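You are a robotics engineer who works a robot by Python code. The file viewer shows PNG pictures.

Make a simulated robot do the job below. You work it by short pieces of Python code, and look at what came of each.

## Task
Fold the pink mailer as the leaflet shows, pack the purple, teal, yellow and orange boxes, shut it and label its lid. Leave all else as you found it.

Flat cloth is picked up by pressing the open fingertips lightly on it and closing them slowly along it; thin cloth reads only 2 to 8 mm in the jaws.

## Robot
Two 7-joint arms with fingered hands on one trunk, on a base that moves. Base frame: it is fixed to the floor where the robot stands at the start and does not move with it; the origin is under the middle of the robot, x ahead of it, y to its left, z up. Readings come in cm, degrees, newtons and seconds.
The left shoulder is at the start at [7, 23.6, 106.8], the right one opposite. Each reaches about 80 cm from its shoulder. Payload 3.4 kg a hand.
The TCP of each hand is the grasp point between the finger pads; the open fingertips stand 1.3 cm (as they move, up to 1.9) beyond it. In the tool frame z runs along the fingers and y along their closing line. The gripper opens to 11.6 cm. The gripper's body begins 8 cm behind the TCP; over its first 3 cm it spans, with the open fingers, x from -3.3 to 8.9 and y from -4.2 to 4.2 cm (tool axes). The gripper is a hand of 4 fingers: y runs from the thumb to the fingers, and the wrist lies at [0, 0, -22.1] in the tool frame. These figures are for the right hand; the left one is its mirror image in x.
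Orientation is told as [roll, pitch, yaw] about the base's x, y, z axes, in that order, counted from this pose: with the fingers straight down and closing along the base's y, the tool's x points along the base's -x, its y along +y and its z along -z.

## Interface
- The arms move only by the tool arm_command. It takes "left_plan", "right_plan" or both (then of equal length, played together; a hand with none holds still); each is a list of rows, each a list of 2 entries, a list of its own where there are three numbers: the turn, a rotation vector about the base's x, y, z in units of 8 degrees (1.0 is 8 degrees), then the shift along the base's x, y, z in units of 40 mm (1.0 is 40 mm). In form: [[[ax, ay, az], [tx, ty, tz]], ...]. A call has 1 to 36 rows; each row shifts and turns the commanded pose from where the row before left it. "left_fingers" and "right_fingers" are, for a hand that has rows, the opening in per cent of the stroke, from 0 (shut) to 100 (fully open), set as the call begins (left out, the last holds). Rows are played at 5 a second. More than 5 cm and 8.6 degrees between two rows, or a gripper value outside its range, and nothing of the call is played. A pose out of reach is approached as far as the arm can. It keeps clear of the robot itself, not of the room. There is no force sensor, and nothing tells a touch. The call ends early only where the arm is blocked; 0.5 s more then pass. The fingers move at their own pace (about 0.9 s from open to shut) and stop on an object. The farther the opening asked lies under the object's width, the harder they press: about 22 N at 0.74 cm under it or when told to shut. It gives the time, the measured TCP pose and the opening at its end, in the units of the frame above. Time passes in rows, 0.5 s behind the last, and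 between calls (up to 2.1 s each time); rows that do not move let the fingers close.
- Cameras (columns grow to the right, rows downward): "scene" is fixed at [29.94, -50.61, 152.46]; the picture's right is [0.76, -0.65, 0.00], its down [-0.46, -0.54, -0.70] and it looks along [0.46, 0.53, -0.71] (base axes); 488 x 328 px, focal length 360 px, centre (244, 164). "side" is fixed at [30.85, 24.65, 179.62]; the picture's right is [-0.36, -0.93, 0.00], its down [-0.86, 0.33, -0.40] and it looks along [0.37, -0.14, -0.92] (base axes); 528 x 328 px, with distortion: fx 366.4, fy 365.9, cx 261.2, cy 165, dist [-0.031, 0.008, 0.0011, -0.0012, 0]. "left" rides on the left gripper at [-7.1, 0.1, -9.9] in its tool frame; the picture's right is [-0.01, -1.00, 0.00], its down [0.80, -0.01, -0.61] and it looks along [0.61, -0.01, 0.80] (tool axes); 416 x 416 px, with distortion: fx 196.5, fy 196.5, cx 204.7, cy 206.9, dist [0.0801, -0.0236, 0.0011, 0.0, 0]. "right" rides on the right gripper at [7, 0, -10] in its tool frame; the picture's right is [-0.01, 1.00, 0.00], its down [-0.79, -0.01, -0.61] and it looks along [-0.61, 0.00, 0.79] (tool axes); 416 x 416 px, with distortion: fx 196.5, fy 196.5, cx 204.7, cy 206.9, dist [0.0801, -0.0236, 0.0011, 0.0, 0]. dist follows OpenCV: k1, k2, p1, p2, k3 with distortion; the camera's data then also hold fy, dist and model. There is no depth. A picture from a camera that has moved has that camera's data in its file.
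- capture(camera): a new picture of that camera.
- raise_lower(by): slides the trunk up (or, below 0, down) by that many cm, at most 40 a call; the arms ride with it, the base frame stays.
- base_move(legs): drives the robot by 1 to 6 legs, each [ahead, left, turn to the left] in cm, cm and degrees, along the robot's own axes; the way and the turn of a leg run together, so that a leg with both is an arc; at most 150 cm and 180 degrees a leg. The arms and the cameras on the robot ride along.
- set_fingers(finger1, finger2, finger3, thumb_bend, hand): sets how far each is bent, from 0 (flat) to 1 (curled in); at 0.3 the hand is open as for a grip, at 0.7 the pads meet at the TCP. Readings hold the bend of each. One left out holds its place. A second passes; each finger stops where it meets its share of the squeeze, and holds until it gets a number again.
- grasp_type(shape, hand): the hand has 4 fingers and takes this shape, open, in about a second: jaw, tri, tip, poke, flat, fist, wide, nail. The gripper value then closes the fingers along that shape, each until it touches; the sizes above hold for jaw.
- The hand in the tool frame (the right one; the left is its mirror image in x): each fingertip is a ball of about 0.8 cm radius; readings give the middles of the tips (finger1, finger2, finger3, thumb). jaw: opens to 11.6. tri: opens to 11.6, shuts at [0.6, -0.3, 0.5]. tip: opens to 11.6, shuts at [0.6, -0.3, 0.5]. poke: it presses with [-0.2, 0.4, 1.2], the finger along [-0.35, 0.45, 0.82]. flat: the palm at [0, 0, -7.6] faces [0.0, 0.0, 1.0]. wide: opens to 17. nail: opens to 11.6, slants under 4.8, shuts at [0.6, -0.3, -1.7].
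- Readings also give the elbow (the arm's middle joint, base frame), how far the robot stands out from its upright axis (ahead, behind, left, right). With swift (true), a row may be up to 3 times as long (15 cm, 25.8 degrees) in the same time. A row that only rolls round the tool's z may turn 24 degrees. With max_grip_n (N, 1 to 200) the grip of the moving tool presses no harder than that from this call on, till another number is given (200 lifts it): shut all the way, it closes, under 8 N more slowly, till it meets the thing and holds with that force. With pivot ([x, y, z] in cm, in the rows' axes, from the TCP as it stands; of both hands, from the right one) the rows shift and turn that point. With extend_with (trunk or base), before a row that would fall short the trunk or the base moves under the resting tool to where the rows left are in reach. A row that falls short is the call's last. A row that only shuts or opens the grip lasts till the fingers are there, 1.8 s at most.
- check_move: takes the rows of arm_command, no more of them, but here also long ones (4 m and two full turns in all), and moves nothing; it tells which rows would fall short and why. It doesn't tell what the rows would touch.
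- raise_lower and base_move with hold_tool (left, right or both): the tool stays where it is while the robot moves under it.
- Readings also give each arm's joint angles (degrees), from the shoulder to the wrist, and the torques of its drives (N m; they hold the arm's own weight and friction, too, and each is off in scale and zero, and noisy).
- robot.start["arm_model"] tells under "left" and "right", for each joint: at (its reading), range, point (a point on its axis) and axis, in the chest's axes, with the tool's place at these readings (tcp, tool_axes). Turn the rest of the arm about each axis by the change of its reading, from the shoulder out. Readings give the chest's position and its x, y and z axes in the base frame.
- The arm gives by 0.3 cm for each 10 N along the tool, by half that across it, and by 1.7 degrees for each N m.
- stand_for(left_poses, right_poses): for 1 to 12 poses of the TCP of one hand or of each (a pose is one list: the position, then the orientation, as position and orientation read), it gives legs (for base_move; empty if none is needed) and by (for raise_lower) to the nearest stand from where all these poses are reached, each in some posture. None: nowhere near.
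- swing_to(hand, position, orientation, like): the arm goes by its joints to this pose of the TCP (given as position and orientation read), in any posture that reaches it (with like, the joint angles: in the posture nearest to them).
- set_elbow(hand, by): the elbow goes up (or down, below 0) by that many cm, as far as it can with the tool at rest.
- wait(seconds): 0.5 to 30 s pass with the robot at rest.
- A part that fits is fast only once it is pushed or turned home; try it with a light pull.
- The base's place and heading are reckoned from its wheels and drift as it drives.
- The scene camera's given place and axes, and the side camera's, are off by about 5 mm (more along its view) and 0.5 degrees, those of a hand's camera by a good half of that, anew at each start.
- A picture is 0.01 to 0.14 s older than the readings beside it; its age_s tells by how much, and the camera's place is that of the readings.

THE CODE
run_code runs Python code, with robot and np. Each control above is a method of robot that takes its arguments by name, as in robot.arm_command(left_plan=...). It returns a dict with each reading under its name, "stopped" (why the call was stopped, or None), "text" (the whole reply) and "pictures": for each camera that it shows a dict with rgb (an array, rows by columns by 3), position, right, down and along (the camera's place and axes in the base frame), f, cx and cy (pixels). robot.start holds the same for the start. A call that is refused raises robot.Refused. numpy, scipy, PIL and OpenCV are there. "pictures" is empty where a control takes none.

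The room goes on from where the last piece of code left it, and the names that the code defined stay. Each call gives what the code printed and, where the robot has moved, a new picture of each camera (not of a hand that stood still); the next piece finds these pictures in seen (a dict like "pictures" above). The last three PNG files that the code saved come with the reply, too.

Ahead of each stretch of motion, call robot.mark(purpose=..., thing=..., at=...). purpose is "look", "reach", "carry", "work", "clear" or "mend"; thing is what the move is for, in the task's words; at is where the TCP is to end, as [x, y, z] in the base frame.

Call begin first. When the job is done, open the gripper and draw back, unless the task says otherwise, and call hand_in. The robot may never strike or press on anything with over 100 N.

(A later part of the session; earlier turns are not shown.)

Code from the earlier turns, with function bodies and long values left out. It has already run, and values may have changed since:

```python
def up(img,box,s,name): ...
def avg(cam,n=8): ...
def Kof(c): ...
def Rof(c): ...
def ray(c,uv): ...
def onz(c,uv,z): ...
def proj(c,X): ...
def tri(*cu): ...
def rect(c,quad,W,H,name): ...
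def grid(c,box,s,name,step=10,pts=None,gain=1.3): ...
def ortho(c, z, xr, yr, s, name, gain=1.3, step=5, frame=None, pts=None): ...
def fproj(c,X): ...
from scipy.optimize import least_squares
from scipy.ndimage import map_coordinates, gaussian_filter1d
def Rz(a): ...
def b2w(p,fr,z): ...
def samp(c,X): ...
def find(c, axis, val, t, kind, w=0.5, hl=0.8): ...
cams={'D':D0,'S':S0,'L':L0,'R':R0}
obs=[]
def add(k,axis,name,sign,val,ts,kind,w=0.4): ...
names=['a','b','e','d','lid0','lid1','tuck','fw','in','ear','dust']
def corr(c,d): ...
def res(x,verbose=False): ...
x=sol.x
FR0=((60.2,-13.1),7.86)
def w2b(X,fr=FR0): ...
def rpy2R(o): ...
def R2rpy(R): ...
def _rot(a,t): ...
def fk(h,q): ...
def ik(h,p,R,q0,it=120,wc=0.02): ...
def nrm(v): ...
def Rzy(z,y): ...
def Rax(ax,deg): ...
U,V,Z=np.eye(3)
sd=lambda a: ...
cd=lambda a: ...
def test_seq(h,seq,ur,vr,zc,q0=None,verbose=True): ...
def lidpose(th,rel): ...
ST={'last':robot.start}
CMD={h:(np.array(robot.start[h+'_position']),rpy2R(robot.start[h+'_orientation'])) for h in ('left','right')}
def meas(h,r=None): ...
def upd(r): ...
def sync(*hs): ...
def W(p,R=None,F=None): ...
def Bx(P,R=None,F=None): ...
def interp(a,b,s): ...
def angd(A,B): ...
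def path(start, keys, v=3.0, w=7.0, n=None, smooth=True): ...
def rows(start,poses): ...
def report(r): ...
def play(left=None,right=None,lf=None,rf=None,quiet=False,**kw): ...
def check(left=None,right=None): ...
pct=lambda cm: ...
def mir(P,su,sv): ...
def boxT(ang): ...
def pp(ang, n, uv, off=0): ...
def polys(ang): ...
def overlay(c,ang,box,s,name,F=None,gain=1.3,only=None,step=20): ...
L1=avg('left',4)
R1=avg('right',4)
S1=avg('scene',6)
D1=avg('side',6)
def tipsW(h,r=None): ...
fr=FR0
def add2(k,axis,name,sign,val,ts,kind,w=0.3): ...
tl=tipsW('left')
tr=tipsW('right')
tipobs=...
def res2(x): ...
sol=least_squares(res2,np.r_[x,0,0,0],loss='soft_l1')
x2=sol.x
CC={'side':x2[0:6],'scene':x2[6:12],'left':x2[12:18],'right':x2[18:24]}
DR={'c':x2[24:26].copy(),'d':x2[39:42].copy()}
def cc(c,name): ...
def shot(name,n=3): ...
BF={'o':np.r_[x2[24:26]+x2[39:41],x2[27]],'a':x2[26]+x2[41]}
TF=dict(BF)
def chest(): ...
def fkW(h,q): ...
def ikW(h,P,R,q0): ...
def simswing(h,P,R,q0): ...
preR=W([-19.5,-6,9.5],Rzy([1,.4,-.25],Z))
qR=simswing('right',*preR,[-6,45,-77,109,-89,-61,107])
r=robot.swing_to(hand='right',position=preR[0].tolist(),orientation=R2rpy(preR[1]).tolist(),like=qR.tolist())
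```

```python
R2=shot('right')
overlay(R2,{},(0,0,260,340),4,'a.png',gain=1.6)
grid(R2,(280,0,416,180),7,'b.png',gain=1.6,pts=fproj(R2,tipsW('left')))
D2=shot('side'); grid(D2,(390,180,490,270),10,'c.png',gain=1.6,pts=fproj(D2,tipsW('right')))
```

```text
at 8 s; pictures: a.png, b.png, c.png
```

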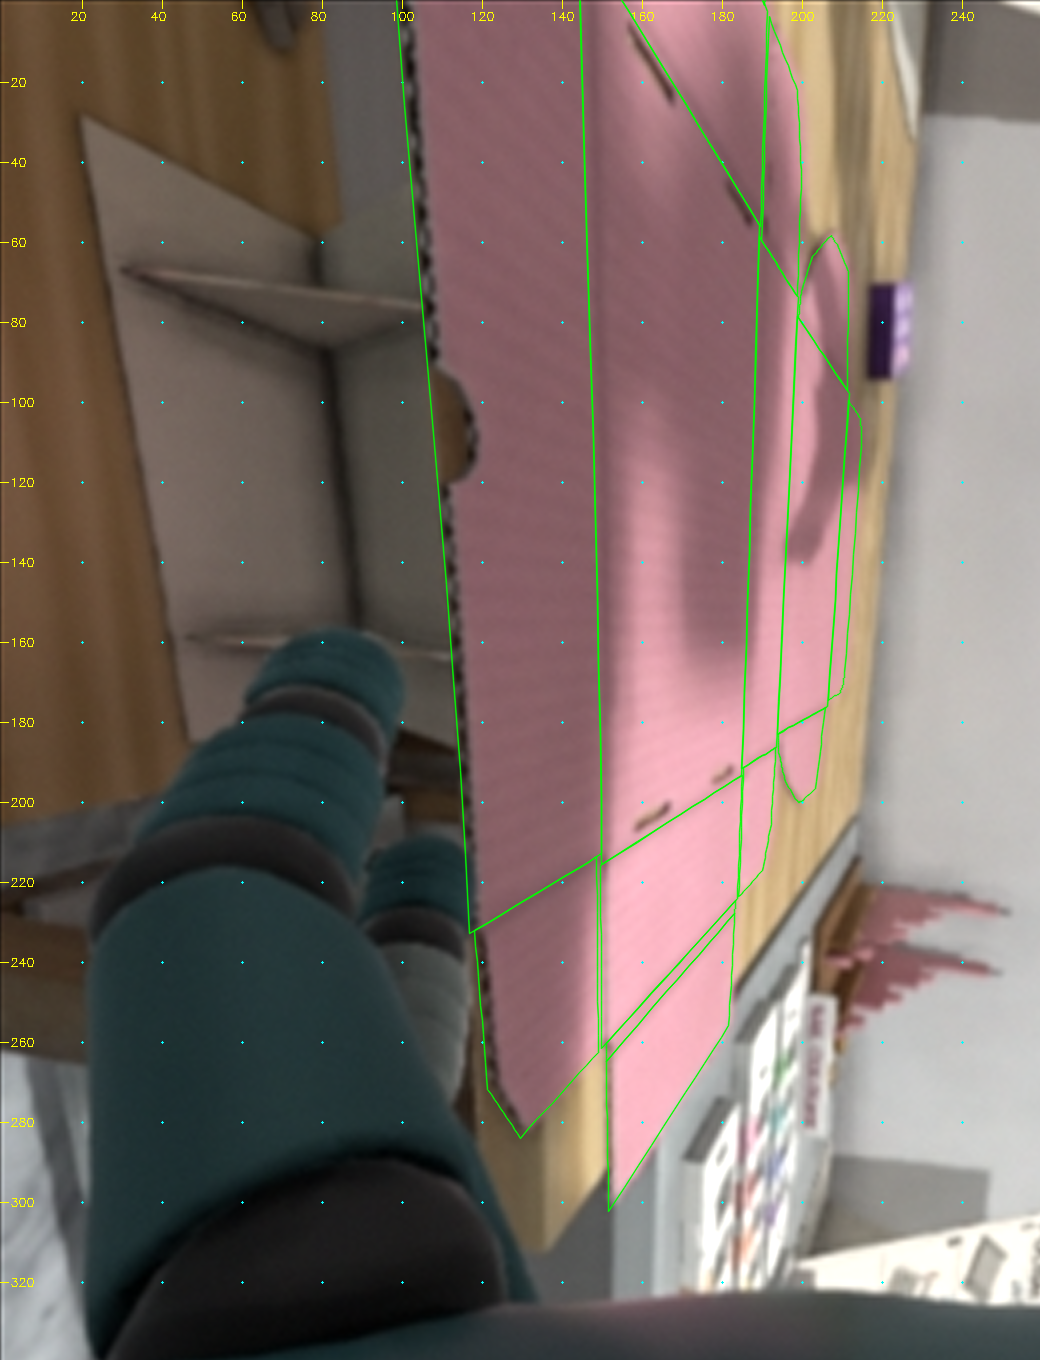

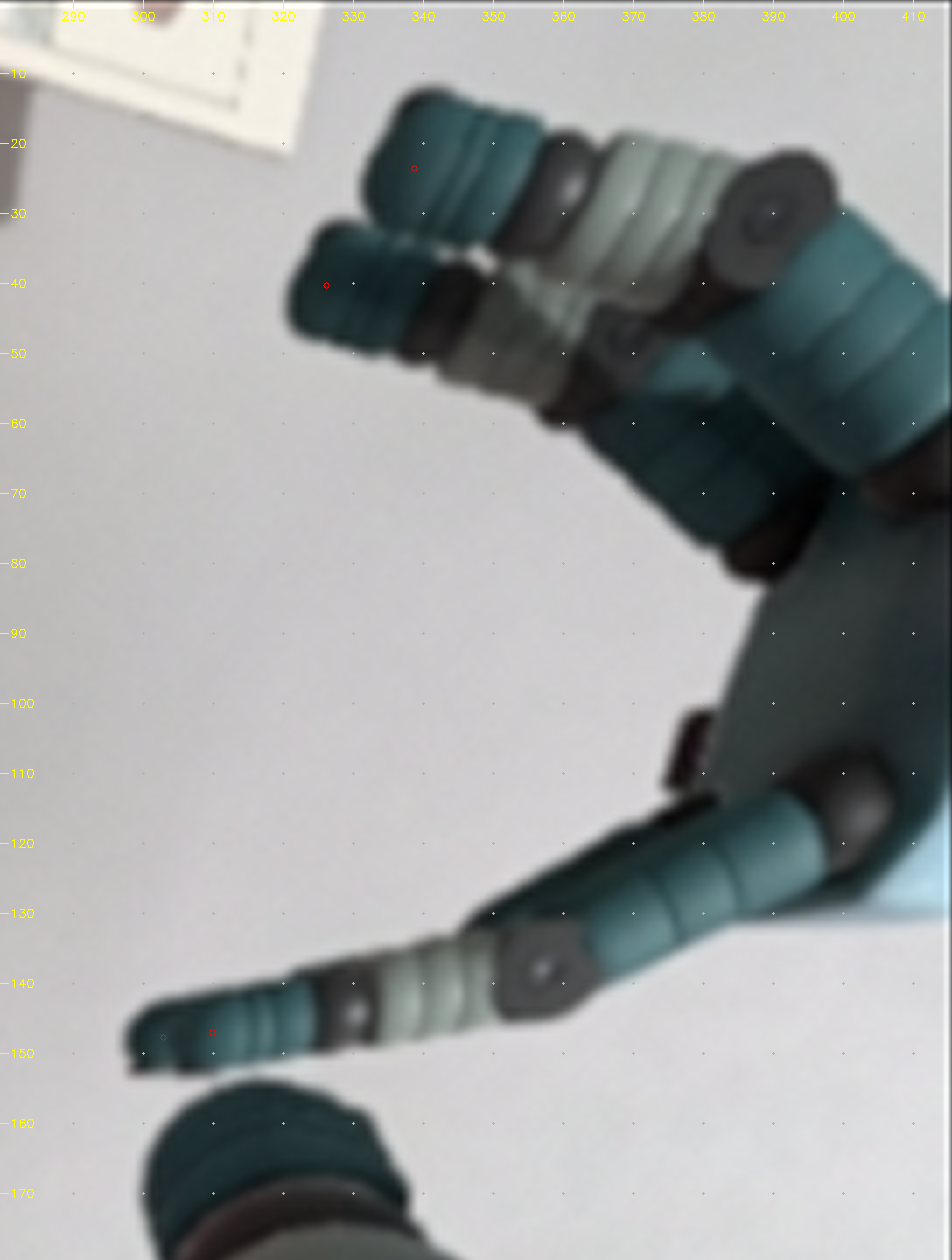

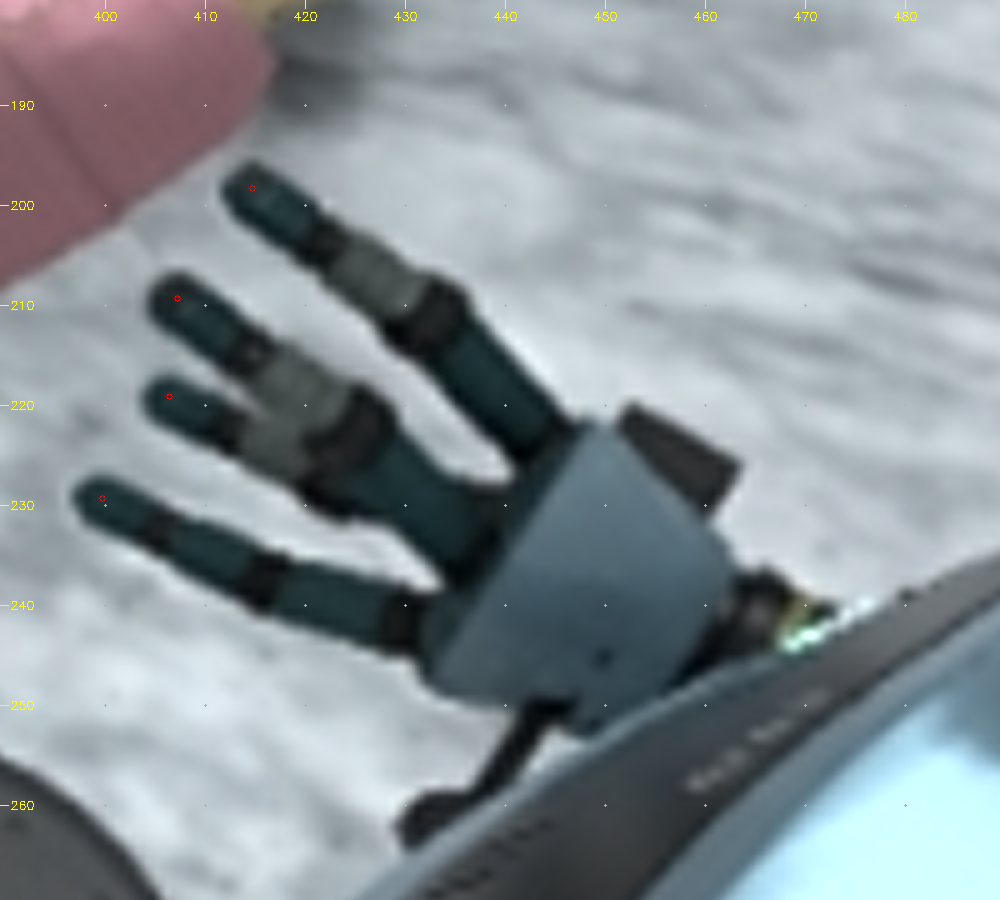

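```python
def tool_on_x(c,uv,h,x):
    P,R=meas(h); o=R.T@(np.array(c['position'])-P); d=ray(c,uv)@R
    return o+d*((x-o[0])/d[:,0])[:,None]
print(tool_on_x(R2,[(401,115),(357,138),(330,144.5),(310,147),(357,131),(357,145),(380,115.5),(385,131)],'left',1.9))
print(tool_on_x(R2,[(389,31),(358,27),(338.7,23.5)],'left',1.9))
RL=Rzy([0,-sd(25),-cd(25)],V)
tipL=np.array([0,2.8,1.05])
def hold_pose(c,R,tip): return W(np.array(c,float)-R@tip,R)
pL=path(CMD['left'],[hold_pose([1,7,1.8],RL,tipL)],v=2.5)
Rf0=Rzy([1,.14,0],Z)
def frontR(th,phi,r=5.3,gap=1.0,w=6.0):
    c=np.array([-7.67,-5,0.05])+Rax(V,th)@np.array([-r,0,-gap]); R=Rax(V,phi)@Rf0
    return W(c-R@np.array([0,-(w/2+.8),1.1]),R)
a=frontR(0,5,gap=2.2); b=(a[0]+Rz(BF['a'])@np.array([-3.5,0,0.8]),a[1])
pR=path(CMD['right'],[b+(1.6,),a+(1.2,)],w=5)
print(len(pL),len(pR)); check(pL,pR)
```

```text
[[ 1.9  -2.59 -8.31]
 [ 1.9  -5.26 -4.58]
 [ 1.9  -6.15 -1.79]
 [ 1.9  -6.57  0.5 ]
 [ 1.9  -4.45 -4.36]
 [ 1.9  -6.09 -4.8 ]
 [ 1.9  -2.67 -6.25]
 [ 1.9  -4.37 -7.26]]
[[ 1.9   5.65 -4.64]
 [ 1.9   6.14 -1.53]
 [ 1.9   6.56  0.5 ]]
7 8
every row is in reach
left fingertips at the last pose, as now bent (base frame): [[61.7, -2.3, 76.8], [57.9, -2.8, 76.8], [59.5, -14.7, 82.4], [63.3, -14.2, 82.4]]
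right fingertips at the last pose, as now bent (base frame): [[47.9, -18.2, 84.4], [48.9, -21.8, 84.3], [47.8, -22.0, 71.2], [46.7, -18.3, 71.2]]
at 8 s; pictures: scene, side
```

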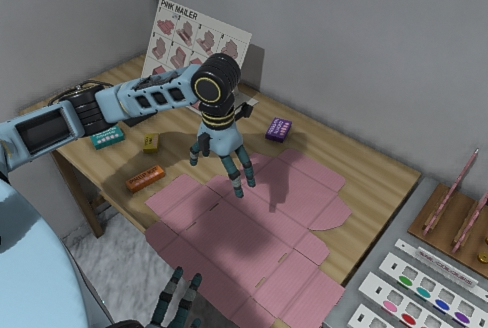

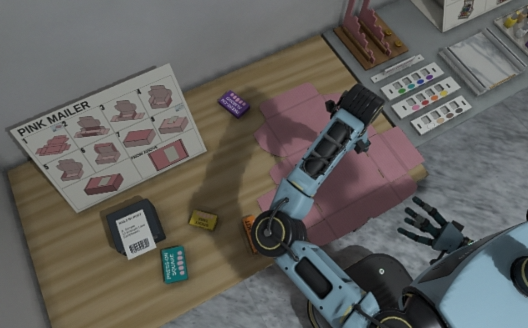

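```python
robot.mark(purpose='reach',thing='base panel and front wall of the pink mailer',at=pR[-1][0].round(1).tolist())
pL=path(CMD['left'],[hold_pose([1,7,1.6],RL,tipL)],n=9); pR=path(CMD['right'],[b+(1.6,),a+(1.2,)],n=9)
r=play(pL,pR,lf=pct(4),rf=pct(6))
print(Bx(tipsW('left')),Bx(tipsW('right')), r['left_fingertips'],r['right_fingertips'])
```

```text
t 10.9 stopped None
left box [0.82 4.82 3.79] z [ 0.   -0.42 -0.91] y [-0.    0.91 -0.42] err [-0.18 -0.08  0.05] 0.1 open 3.89 q [ 46.  35. -59. 102.  71. -78. 144.] elb [-19.  37.  21.] tau [9.28, 1.23, 4.73, 3.72, 0.27, 0.34, 0.07]
right box [-13.57  -5.13   1.77] z [ 0.99  0.14 -0.09] y [0.09 0.   1.  ] err [0.15 0.02 0.04] 0.2 open 5.96 q [-11.  35. -77. 114. -92. -71. 102.] elb [-40. -37.  13.] tau [-0.11, 0.28, 0.13, 4.0, -0.59, -0.1, 0.02]
[[ 2.72  7.14  2.18]
 [-1.07  7.18  2.13]
 [-1.11  2.06  4.54]
 [ 2.66  2.09  4.58]] [[-12.99  -3.16   5.5 ]
 [-12.44  -6.91   5.5 ]
 [-13.13  -7.01  -2.09]
 [-13.68  -3.2   -2.08]] [[-1.9, 2.78, 0.48], [1.89, 2.84, 0.51], [1.94, -2.82, 0.49], [-1.83, -2.82, 0.44]] [[1.91, 3.77, 0.52], [-1.88, 3.81, 0.54], [-1.96, -3.81, 0.52], [1.89, -3.84, 0.51]]
at 11 s; pictures: scene, right, left, side
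```

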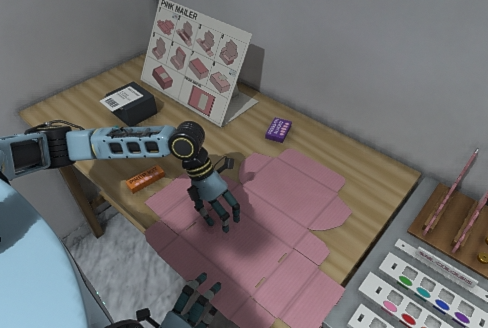

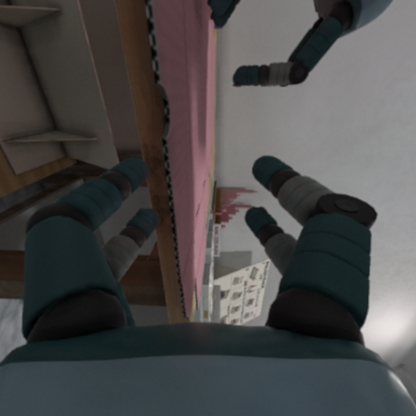

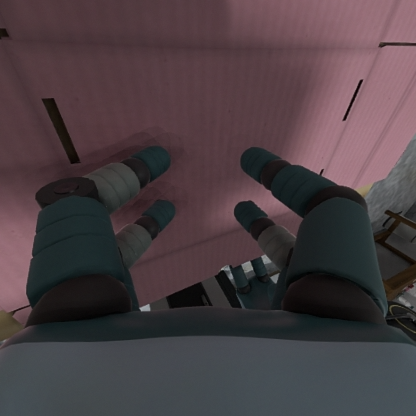

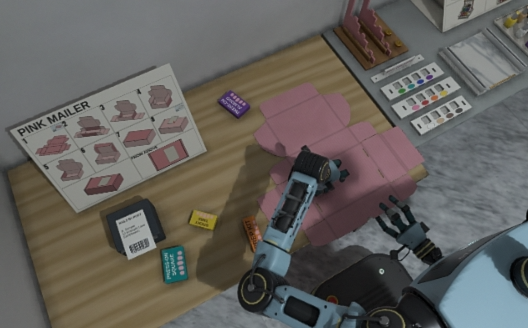

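```python
R3=shot('right'); L3=shot('left')
overlay(R3,{},(120,0,300,330),4,'a.png',gain=1.8)
overlay(L3,{},(0,0,416,330),3,'b.png',gain=1.8)
print(Bx(R3['position']))
```

```text
[-24.53   0.67   2.87]
at 11 s; pictures: a.png, b.png
```

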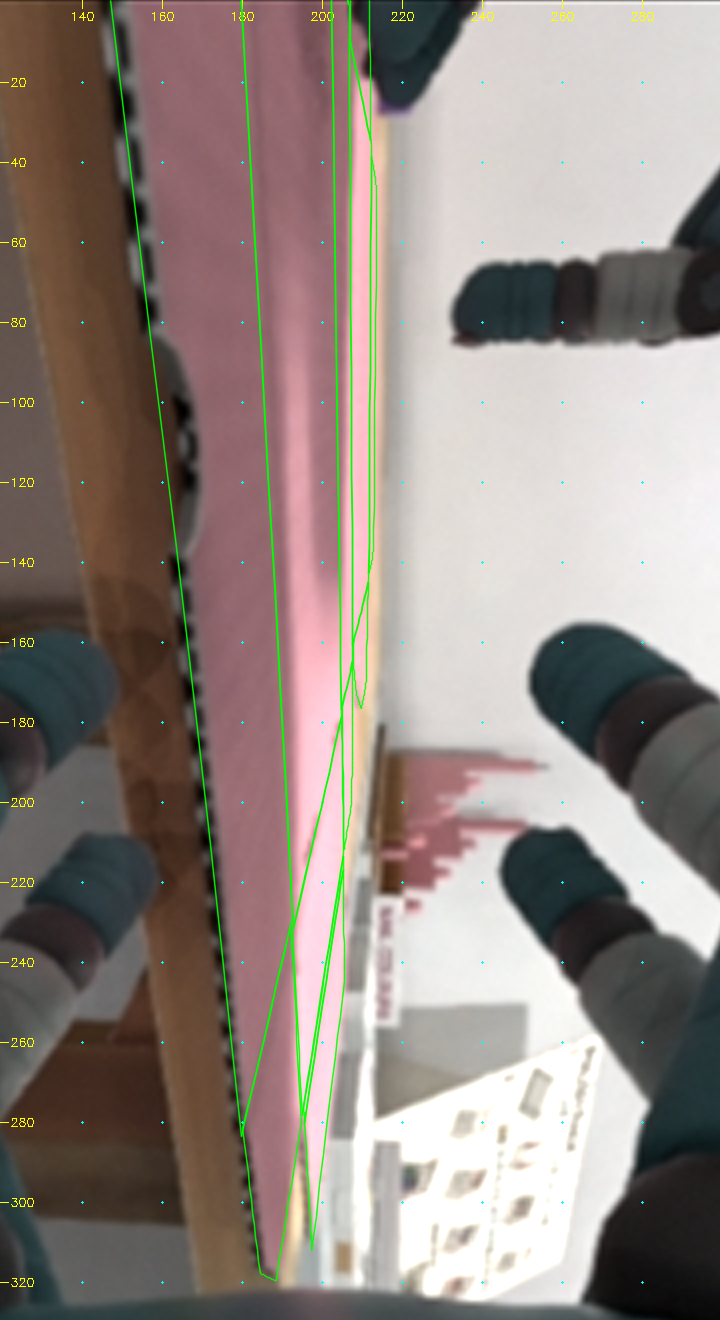

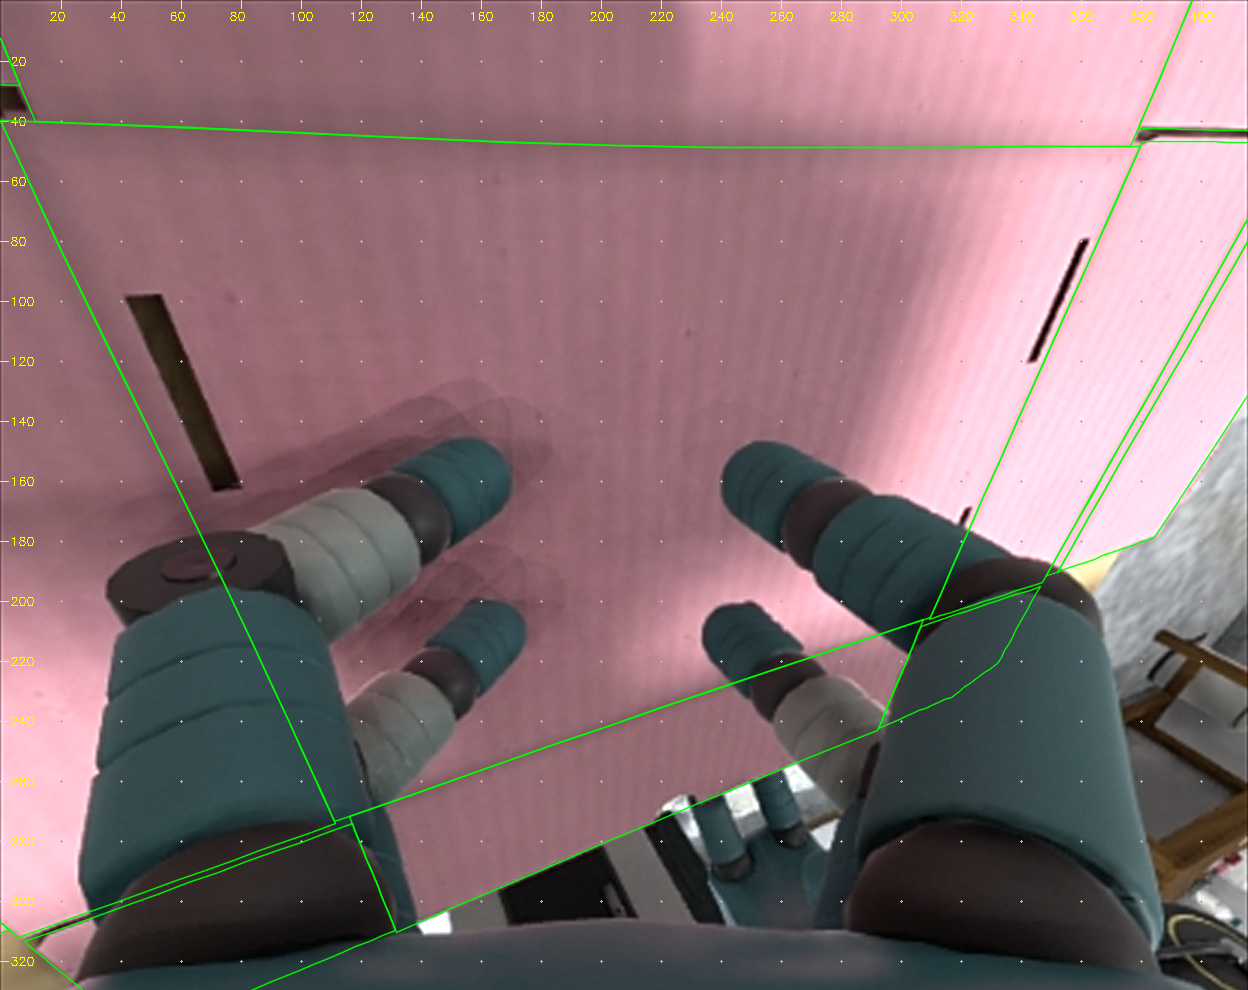

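```python
def wrench(h,tau0,r=None):
    r=r or ST['last']; q=r[h+'_joint angles']; P,R,pts,axs=fk(h,q); o,C=chest()
    J=np.cross(axs,(P-pts)/100); dt=np.array(r[h+'_joint torques'])-np.array(tau0)
    w=np.array([1/.6,1/.6,1/.4,1/.4,1/.1,1/.1,1/.1])
    F=np.linalg.lstsq(J*w[:,None],-dt*w,rcond=None)[0]
    return (Rz(BF['a']).T@C@F).round(1)
def shift(h,d,R=None): return (CMD[h][0]+Rz(BF['a'])@np.array(d,float),CMD[h][1] if R is None else R)
tau=ST['last']['left_joint torques']
robot.mark(purpose='work',thing='base panel of the pink mailer (hold it down)',at=shift('left',[0,0,-1.25])[0].round(1).tolist())
r=play(path(CMD['left'],[shift('left',[0,0,-1.25])],n=3))
print(wrench('left',tau),Bx(tipsW('left')),r['left_fingertips'])
```

```text
t 12.1 stopped None
left box [0.93 4.97 2.62] z [ 0.   -0.42 -0.91] y [-0.    0.91 -0.42] err [-0.07  0.07  0.13] 0.2 open 3.89 q [ 45.  35. -60. 100.  70. -77. 143.] elb [-19.  37.  21.] tau [8.94, -0.4, 3.52, 3.52, 0.04, 0.42, 0.18]
right box [-13.59  -5.12   1.77] z [ 0.99  0.14 -0.09] y [0.09 0.   1.  ] err [0.13 0.03 0.04] 0.2 open 5.96 q [-11.  35. -77. 114. -92. -71. 102.] elb [-40. -37.  13.] tau [0.67, -0.1, 0.13, 4.14, -0.58, -0.07, 0.01]
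[-0.9  1.9  3.6] [[ 2.85  7.27  1.17]
 [-0.92  7.31  1.13]
 [-1.    2.2   3.37]
 [ 2.77  2.24  3.41]] [[-1.92, 2.69, 0.34], [1.85, 2.76, 0.36], [1.94, -2.82, 0.49], [-1.83, -2.82, 0.44]]
at 12 s; pictures: scene, left, side
```

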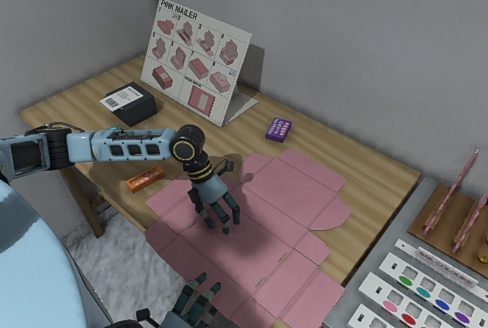

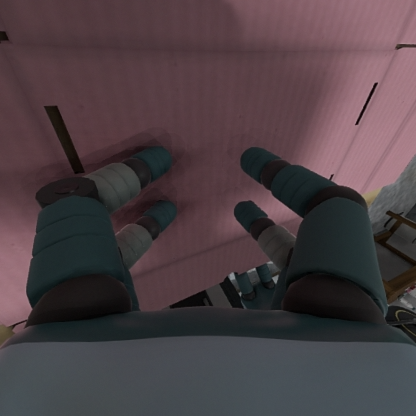

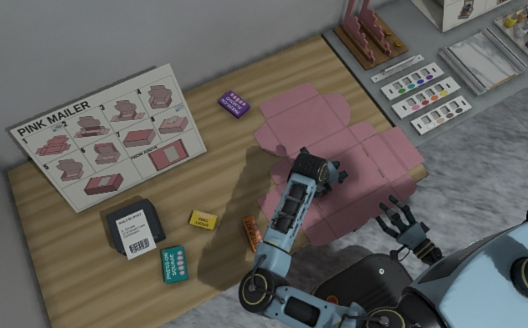

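```python
def frontR(th,phi,r=5.3,gap=1.0,w=6.0):
    c=np.array([-7.67,-5,0.05])+Rax(V,th)@np.array([-r,0,-gap]); R=Rax(V,phi)@Rf0
    return W(c-R@np.array([0,-(w/2+.8),0.5]),R)
pR=[frontR(th,5+80*max(0,th-8)/107) for th in np.linspace(-4,115,18)]
pR=path(CMD['right'],[frontR(-4,5)],n=1)+pR[1:]
check(right=pR)
robot.mark(purpose='work',thing='front wall of the pink mailer',at=pR[-1][0].round(1).tolist())
r=play(path(CMD['left'],[shift('left',[0,0,-.2])],n=1),pR)
print(Bx(tipsW('right')),r['right_fingertips'],r['left_fingertips'])
R4=shot('right');S4=shot('scene')
overlay(R4,{'front':115},(0,0,416,330),3,'a.png',gain=1.6); overlay(S4,{'front':115},(135,135,365,328),5,'b.png')
```

```text
right hand would fall short: row 9, 10, 11, 12, 13, 14, 15, 16, 17, 18 (row 9: the arm would meet the robot's body; short by 0.8 cm and 5.0 degrees; another posture of the arm reaches the last pose; with extend_with the robot looks for a place from which the rows are in reach)
right fingertips at the last pose, as now bent (base frame): [[61.9, -16.2, 82.3], [62.4, -19.9, 81.8], [54.9, -20.9, 81.1], [54.4, -17.2, 81.6]]
t 14.6 stopped None
left box [0.93 4.79 2.95] z [ 0.   -0.42 -0.91] y [ 0.    0.91 -0.42] err [-0.07 -0.12  0.66] 0.3 open 3.82 q [ 46.  34. -60. 100.  70. -77. 143.] elb [-19.  37.  21.] tau [3.86, 2.91, -0.75, 1.12, -0.11, -1.52, 0.15]
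right box [-10.83  -4.99   6.44] z [ 0.85  0.14 -0.51] y [0.52 0.01 0.86] err [-8.24  0.08  0.34] 54.0 open 5.36 q [-10.  33. -65. 140. -48. -75.  66.] elb [-39. -37.  13.] tau [5.17, -2.69, 2.54, 5.68, -1.27, 0.92, 0.08]
[[ -9.01  -3.     8.96]
 [ -8.64  -6.83   8.64]
 [-12.06  -6.83   2.93]
 [-12.57  -3.15   3.17]] [[1.91, 3.11, 0.54], [-1.95, 3.0, 0.47], [-1.9, -3.65, 0.49], [1.82, -3.68, 0.46]] [[-1.97, 2.72, 0.54], [1.87, 2.62, 0.5], [1.94, -2.82, 0.49], [-1.83, -2.82, 0.44]]
at 15 s; pictures: scene, right, side, a.png, b.png
```

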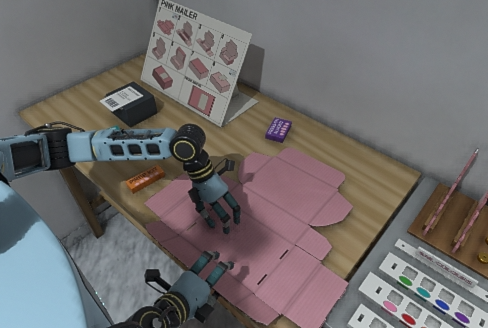

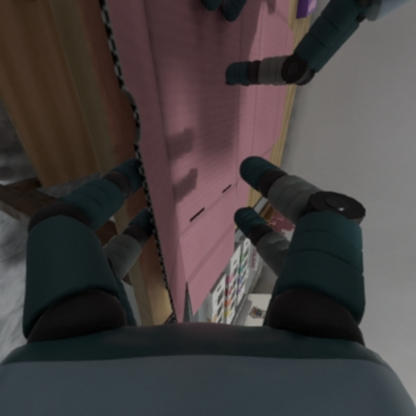

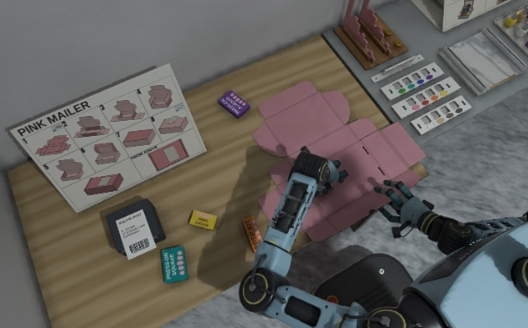

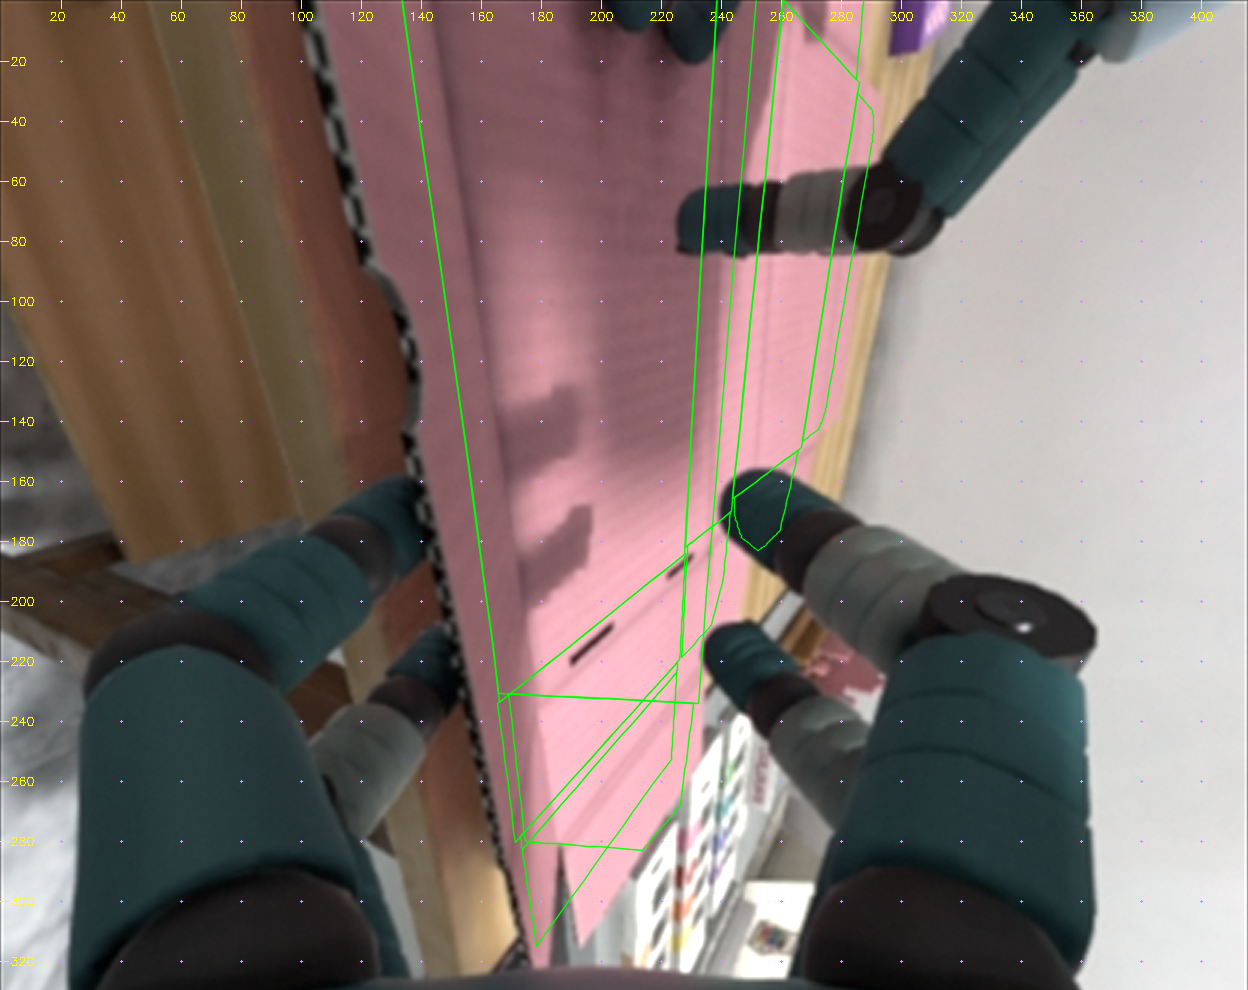

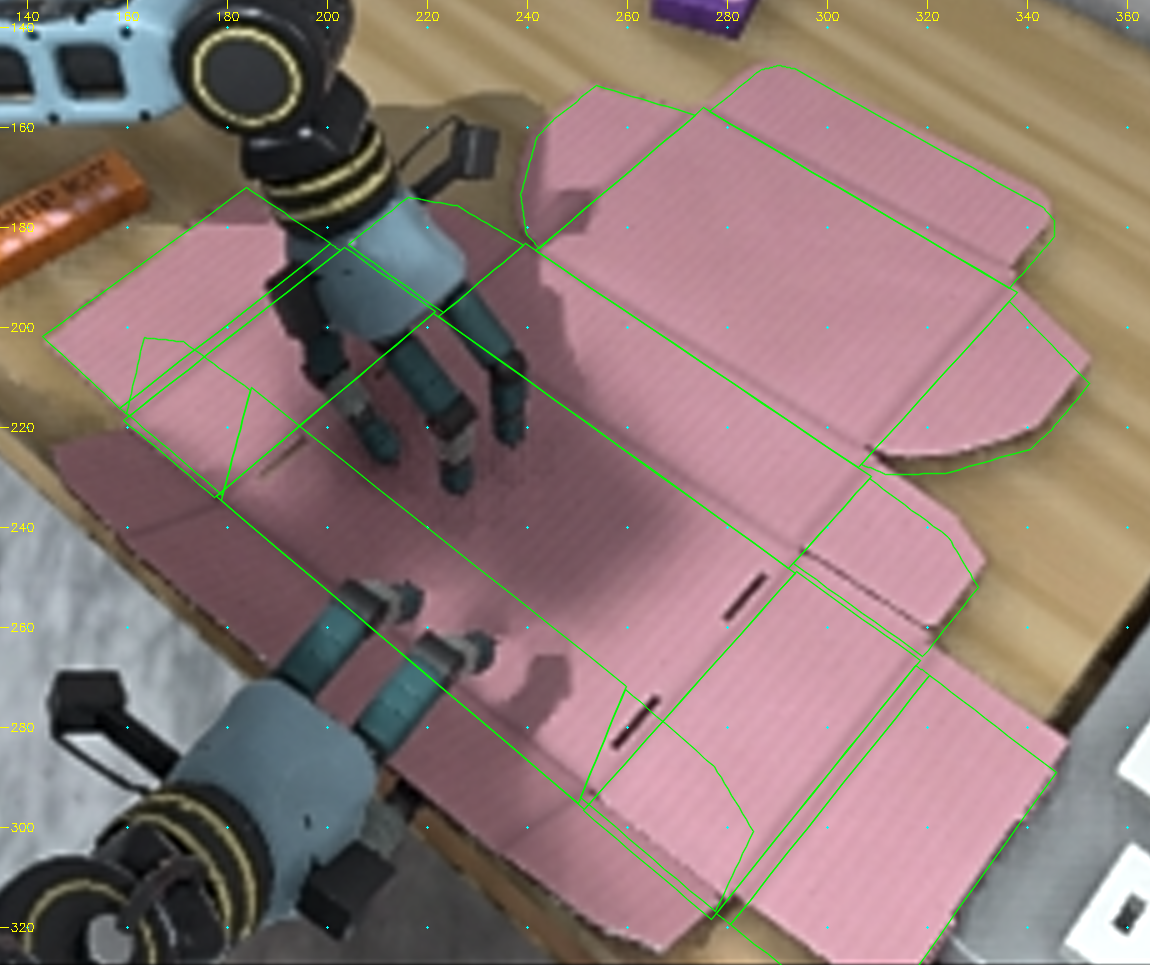

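```python
print(r['text'][:900]); print('L force',wrench('left',tau))
sync('right')
def check(left=None,right=None,show=True):
    args={}
    for h,p in (('left',left),('right',right)):
        if p is not None:
            if len(p)>36: p=[p[i] for i in np.linspace(0,len(p)-1,36).round().astype(int)]
            args[h+'_plan']=rows(CMD[h],p)
    if len(args)==2:
        N=max(len(a) for a in args.values())
        for k in args: args[k]+=[[[0,0,0],[0,0,0]]]*(N-len(args[k]))
    t=robot.check_move(**args)['text']; ok='fall short' not in t
    if show or not ok: print('\n'.join(l for l in t.split('\n') if 'fingertips' not in l)[:500])
    return ok
def frontR(th,phi,yaw=8,v=-5,r=5.3,gap=1.0,w=6.0):
    c=np.array([-7.67,v,0.05])+Rax(V,th)@np.array([-r,0,-gap]); R=Rax(V,phi)@Rzy([cd(yaw),sd(yaw),0],Z)
    return W(c-R@np.array([0,-(w/2+.8),0.5]),R)
for ph1,yw in [(31,8),(45,8),(55,8),(55,16),(70,16)]:
    p=[frontR(45+70*s,31+(ph1-31)*s*s,8+(yw-8)*s) for s in np.linspace(0,1,12)]
    print(ph1,yw); check(right=p)
```

```text
clock: 14.6
left_position: [60.52, -8.4, 79.02]
left_orientation: [-24.8, -0.2, 7.7]
left_opening: 3.82
left_shape: jaw
left_bend: [0.57, 0.57, 0.56, 0.57]
left_fingertips: [[-1.97, 2.72, 0.54], [1.87, 2.62, 0.5], [1.94, -2.82, 0.49], [-1.83, -2.82, 0.44]]
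left_joint angles: [45.6, 34.5, -59.7, 100.5, 70.0, -76.8, 142.8]
left_joint torques: [3.86, 2.91, -0.75, 1.12, -0.11, -1.52, 0.15]
left_elbow: [36.52, 21.16, 96.96]
right_position: [50.18, -19.67, 82.51]
right_orientation: [59.2, 3.9, -75.0]
right_opening: 5.36
right_shape: jaw
right_bend: [0.54, 0.55, 0.5, 0.5]
right_fingertips: [[1.91, 3.11, 0.54], [-1.95, 3.0, 0.47], [-1.9, -3.65, 0.49], [1.82, -3.68, 0.46]]
right_joint angles: [-10.2, 33.4, -65.3, 139.7, -47.6, -74.7, 66.0]
right_joint torques: [5.17, -2.69, 2.54, 5.68, -1.27, 0.92, 0.08]
right_elbow: [26.01, -54.8, 88.62]
right hand out of reach, approached as far as the arm can:
L force [ 3.6 -2.3 12.9]
31 8
right hand would fall short: row 2, 3, 4 (row 2: the arm would meet the robot's body; short by 0.6 cm and 0.0 degrees; another posture of the arm reaches the last pose; with extend_with the robot looks for a place from which the rows are in reach)
45 8
right hand would fall short: row 2, 3, 4, 5, 6, 7 (row 2: the arm would meet the robot's body; short by 0.6 cm and 0.0 degrees; another posture of the arm reaches the last pose; with extend_with the robot looks for a place from which the rows are in reach)
55 8
right hand would fall short: row 2, 3, 4, 5, 6, 7 (row 2: the arm would meet the robot's body; short by 0.6 cm and 0.0 degrees; another posture of the arm reaches the last pose; with extend_with the robot looks for a place from which the rows are in reach)
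55 16
right hand would fall short: row 2, 3, 4, 5, 6, 7 (row 2: the arm would meet the robot's body; short by 0.6 cm and 1.0 degrees; another posture of the arm reaches the last pose; with extend_with the robot looks for a place from which the rows are in reach)
70 16
right hand would fall short: row 2, 3, 4, 5, 6, 7, 8, 9, 10, 11, 12 (row 2: the arm would meet the robot's body; short by 0.6 cm and 1.0 degrees; another posture of the arm reaches the last pose; with extend_with the robot looks for a place from which the rows are in reach)
at 15 s; pictures: scene, side
```

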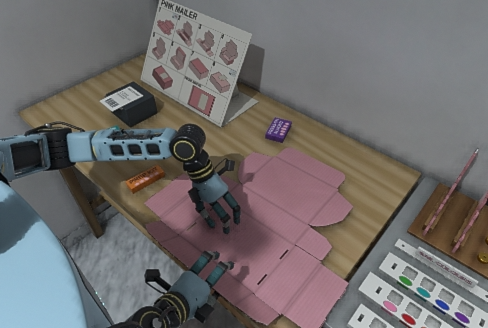

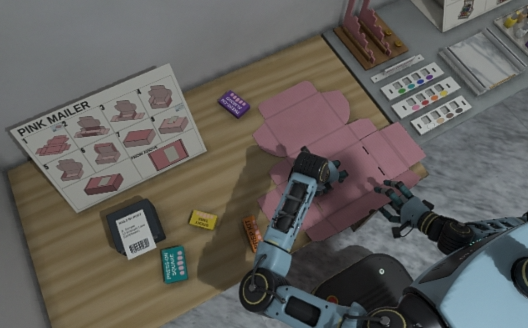

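```python
robot.mark(purpose='mend',thing='front wall of the pink mailer',at=CMD['right'][0].round(1).tolist())
r=robot.set_elbow(hand='right',by=8); upd(r); print(r.get('stopped'))
r=robot.set_fingers(hand='left',finger3=0.3,thumb_bend=0.3); upd(r); report(r); print(r['left_fingertips'],r['right_fingertips'])
RLu=Rzy(-Z,V)
pL=path(CMD['left'],[W([0.9,4.5,0.8],RLu)],w=5); check(left=pL)
for ph1,yw in [(55,8),(65,8),(85,8)]:
    p=[frontR(45+70*s,31+(ph1-31)*s,8+(yw-8)*s) for s in np.linspace(0,1,12)]
    print(ph1,yw); check(right=p)
```

```text
None
t 17.6 stopped None
left box [0.91 4.75 2.93] z [ 0.   -0.42 -0.91] y [ 0.    0.91 -0.42] err [-0.09 -0.15  0.64] 0.2 open 7.8 q [ 45.  34. -60. 101.  70. -77. 143.] elb [-19.  37.  21.] tau [4.27, 4.78, -0.44, 1.13, -0.25, -1.75, 0.1]
right box [-10.74  -5.09   6.37] z [ 0.85  0.14 -0.51] y [ 0.52 -0.01  0.86] err [ 0.09 -0.1  -0.07] 0.8 open 5.64 q [  49.   34. -113.  140.  -25. -102.  102.] elb [-19. -36.  20.] tau [10.88, 0.18, 7.02, 3.89, -1.52, -0.16, 0.08]
[[-1.84, 2.88, 0.51], [1.92, 2.82, 0.51], [1.96, -5.09, 0.6], [-1.86, -6.42, 0.51]] [[1.97, 3.17, 0.49], [-1.93, 3.1, 0.48], [-1.92, -3.93, 0.52], [1.84, -3.8, 0.49]]
every row is in reach
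55 8
right hand would fall short: row 2, 3, 4, 5, 6, 7, 8 (row 2: the arm would meet the robot's body; short by 0.7 cm and 2.0 degrees; another posture of the arm reaches the last pose; with extend_with the robot looks for a place from which the rows are in reach)
65 8
right hand would fall short: row 2, 3, 4, 5, 6, 7, 8 (row 2: the arm would meet the robot's body; short by 0.7 cm and 3.0 degrees; another posture of the arm reaches the last pose; with extend_with the robot looks for a place from which the rows are in reach)
85 8
right hand would fall short: row 2, 3, 4, 5, 6, 7, 8, 9, 10, 11, 12 (row 2: the arm would meet the robot's body; short by 0.8 cm and 5.0 degrees; another posture of the arm reaches the last pose; with extend_with the robot looks for a place from which the rows are in reach)
at 18 s; pictures: scene, left, side
```

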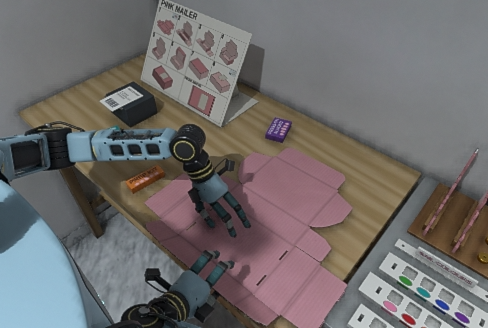

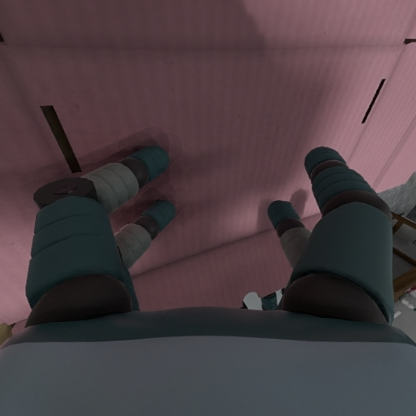

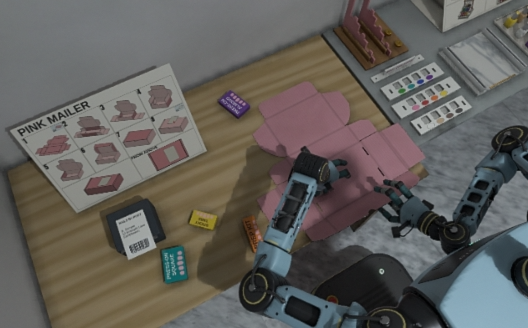

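```python
import re
P0,Rr0=CMD['right']; wr=Bx(P0-22.1*Rr0[:,2]); print('wrist',wr)
def okmove(h,poses):
    t=robot.check_move(**{h+'_plan':rows(CMD[h],poses)})['text']
    if 'fall short' not in t: return 'ok'
    m=re.search(r'\(row (\d+): ([^;]*);',t); return (m.group(1),m.group(2)[:40]) if m else t[:100]
for du_,dv_ in [(0,0),(2,0),(4,0),(6,0),(0,-5),(0,5),(3,-5),(-3,-8)]:
    print(du_,dv_,okmove('right',[shift('right',[du_,dv_,0])]+[shift('right',[du_,dv_,k]) for k in range(1,16)]))
for nm,ph in [('20',lambda s:31-11*s),('25,50',lambda s:np.interp(s,[0,.6,1],[31,22,45])),('25,50',lambda s:np.interp(s,[0,.5,1],[31,24,40]))]:
    print(nm,okmove('right',[frontR(45+70*s,ph(s)) for s in np.linspace(0,1,14)]))
```

```text
wrist [-29.56  -8.16  17.73]
0 0 ('2', "the arm would meet the robot's body")
2 0 ('4', "the arm would meet the robot's body")
4 0 ('7', 'joint 4 at its end (1 is at the shoulder')
6 0 ('9', 'joint 4 at its end (1 is at the shoulder')
0 -5 ('1', "the arm would meet the robot's body")
0 5 ('1', "the arm would meet the robot's body")
3 -5 ('2', 'joint 4 at its end (1 is at the shoulder')
-3 -8 ('1', "the arm would meet the robot's body")
20 ('2', "the arm would meet the robot's body")
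25,50 ('2', "the arm would meet the robot's body")
25,50 ('2', "the arm would meet the robot's body")
at 18 s; pictures: scene, side
```

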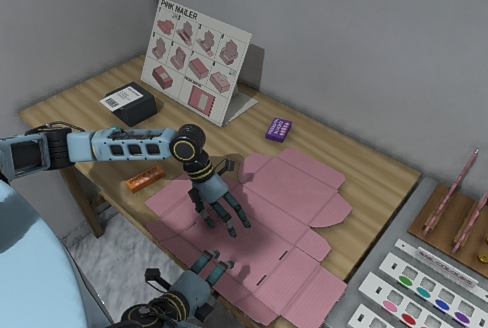

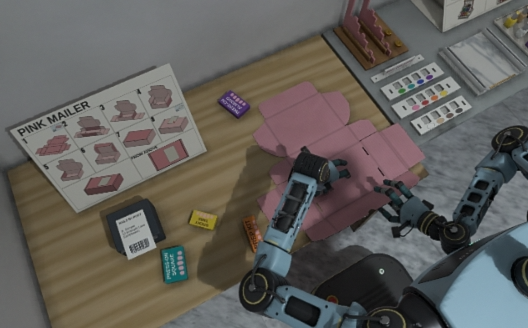

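```python
r=robot.raise_lower(by=9,hold_tool='both'); upd(r); report(r); print(r['left_fingertips'],r['right_fingertips'],r['chest position'])
for ph1,yw in [(55,8),(65,8),(85,8)]:
    p=[frontR(45+70*s,31+(ph1-31)*s,8+(yw-8)*s) for s in np.linspace(0,1,12)]
    print(ph1,yw); check(right=p)
```

```text
t 19.6 stopped None
left box [0.98 4.83 2.85] z [ 0.   -0.42 -0.91] y [-0.    0.91 -0.42] err [-0.02 -0.07  0.56] 0.2 open 7.86 q [ 40.  31. -64.  89.  66. -66. 135.] elb [-20.  36.  27.] tau [4.34, 4.18, -0.45, 0.25, -0.72, -1.22, 0.05]
right box [-10.73  -5.13   6.32] z [ 0.85  0.14 -0.51] y [ 0.51 -0.01  0.86] err [ 0.1  -0.14 -0.12] 0.7 open 5.64 q [  44.   31. -119.  123.  -31.  -93.  113.] elb [-20. -36.  27.] tau [9.83, -1.39, 6.38, 3.76, -1.28, -0.28, 0.06]
[[-1.84, 2.88, 0.51], [1.93, 2.97, 0.41], [1.96, -5.09, 0.6], [-1.86, -6.42, 0.51]] [[1.97, 3.17, 0.49], [-1.93, 3.1, 0.48], [-1.92, -3.93, 0.52], [1.84, -3.8, 0.49]] [17.09, -19.12, 121.91]
55 8
every row is in reach
65 8
every row is in reach
85 8
every row is in reach
at 20 s; pictures: scene, side
```

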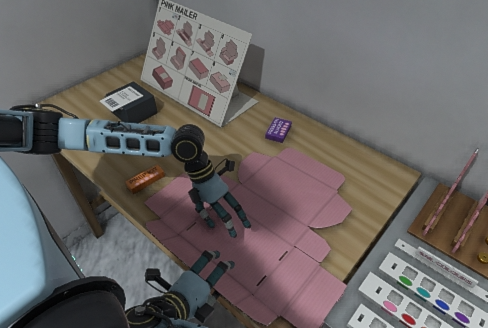

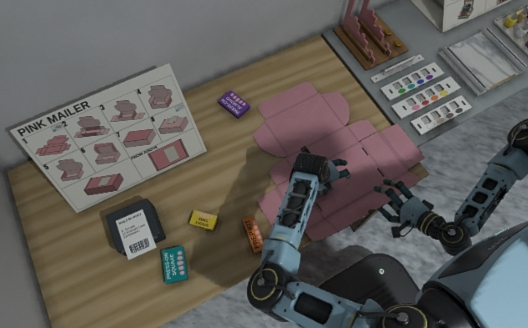

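```python
def play(left=None,right=None,lf=None,rf=None,quiet=False,chk=True,**kw):
    pl={h:list(p) for h,p in (('left',left),('right',right)) if p is not None}
    N=max(len(p) for p in pl.values())
    for h in pl: pl[h]+= [pl[h][-1] if pl[h] else CMD[h]]*(N-len(pl[h]))
    if chk and not check(pl.get('left'),pl.get('right'),show=False): raise RuntimeError('not in reach; nothing moved')
    nch=int(np.ceil(N/36)); cuts=np.linspace(0,N,nch+1).round().astype(int)
    for a,b in zip(cuts[:-1],cuts[1:]):
        args=dict(kw)
        for h in pl: args[h+'_plan']=rows(CMD[h],pl[h][a:b])
        if a==0:
            if lf is not None: args['left_fingers']=lf
            if rf is not None: args['right_fingers']=rf
        r=robot.arm_command(**args); upd(r)
        if r.get('stopped') or 'out of reach' in r['text']:
            print('STOPPED',r['stopped']); print(r['text'][800:]); report(r); sync(*pl.keys()); raise RuntimeError('stopped')
        for h in pl: CMD[h]=pl[h][b-1]
    if not quiet: report(r)
    return r
robot.mark(purpose='work',thing='front wall of the pink mailer',at=frontR(115,55)[0].round(1).tolist())
pL=path(CMD['left'],[W([0.9,4.5,0.8],RLu)],n=5)
pR=[CMD['right']]*3+path(CMD['right'],[frontR(45,31)],n=2)+[frontR(45+70*s,31+24*s) for s in np.linspace(0,1,11)[1:]]
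r=play(pL,pR); print(Bx(tipsW('left')),Bx(tipsW('right')),r['left_fingertips'],r['right_fingertips'])
R4=shot('right');S4=shot('scene')
overlay(R4,{'front':115},(0,0,416,330),3,'a.png',gain=1.6); overlay(S4,{'front':115},(135,135,365,328),5,'b.png')
```

```text
t 23.1 stopped None
left box [1.09 4.16 1.6 ] z [ 0.01  0.01 -1.  ] y [0.   1.   0.01] err [ 0.19 -0.34  0.8 ] 0.6 open 8.32 q [ 48.  16. -75.  80.  50. -85. 150.] elb [-16.  29.  28.] tau [2.28, 3.41, -1.76, 0.19, 0.61, -1.44, 0.11]
right box [-3.65 -5.19  8.05] z [ 0.57  0.13 -0.81] y [ 0.82 -0.01  0.57] err [-0.14 -0.12  0.19] 0.6 open 5.49 q [  57.   38. -100.  124.   15.  -77.   98.] elb [-17. -38.  32.] tau [15.23, 1.75, 9.19, 1.33, -1.03, -0.18, -0.04]
[[ 3.03  7.41  1.07]
 [-0.8   7.18  1.2 ]
 [-0.87 -2.37  1.1 ]
 [ 3.04 -2.55  1.17]] [[-0.91 -3.2   9.68]
 [-0.7  -7.06  9.2 ]
 [-6.45 -6.98  5.17]
 [-6.5  -3.3   5.71]] [[-1.94, 3.24, 0.57], [1.89, 3.01, 0.41], [1.96, -6.54, 0.43], [-1.95, -6.72, 0.38]] [[1.97, 3.17, 0.49], [-1.93, 3.1, 0.48], [-1.92, -3.93, 0.52], [1.8, -3.69, 0.54]]
at 23 s; pictures: scene, right, left, side, a.png, b.png
```

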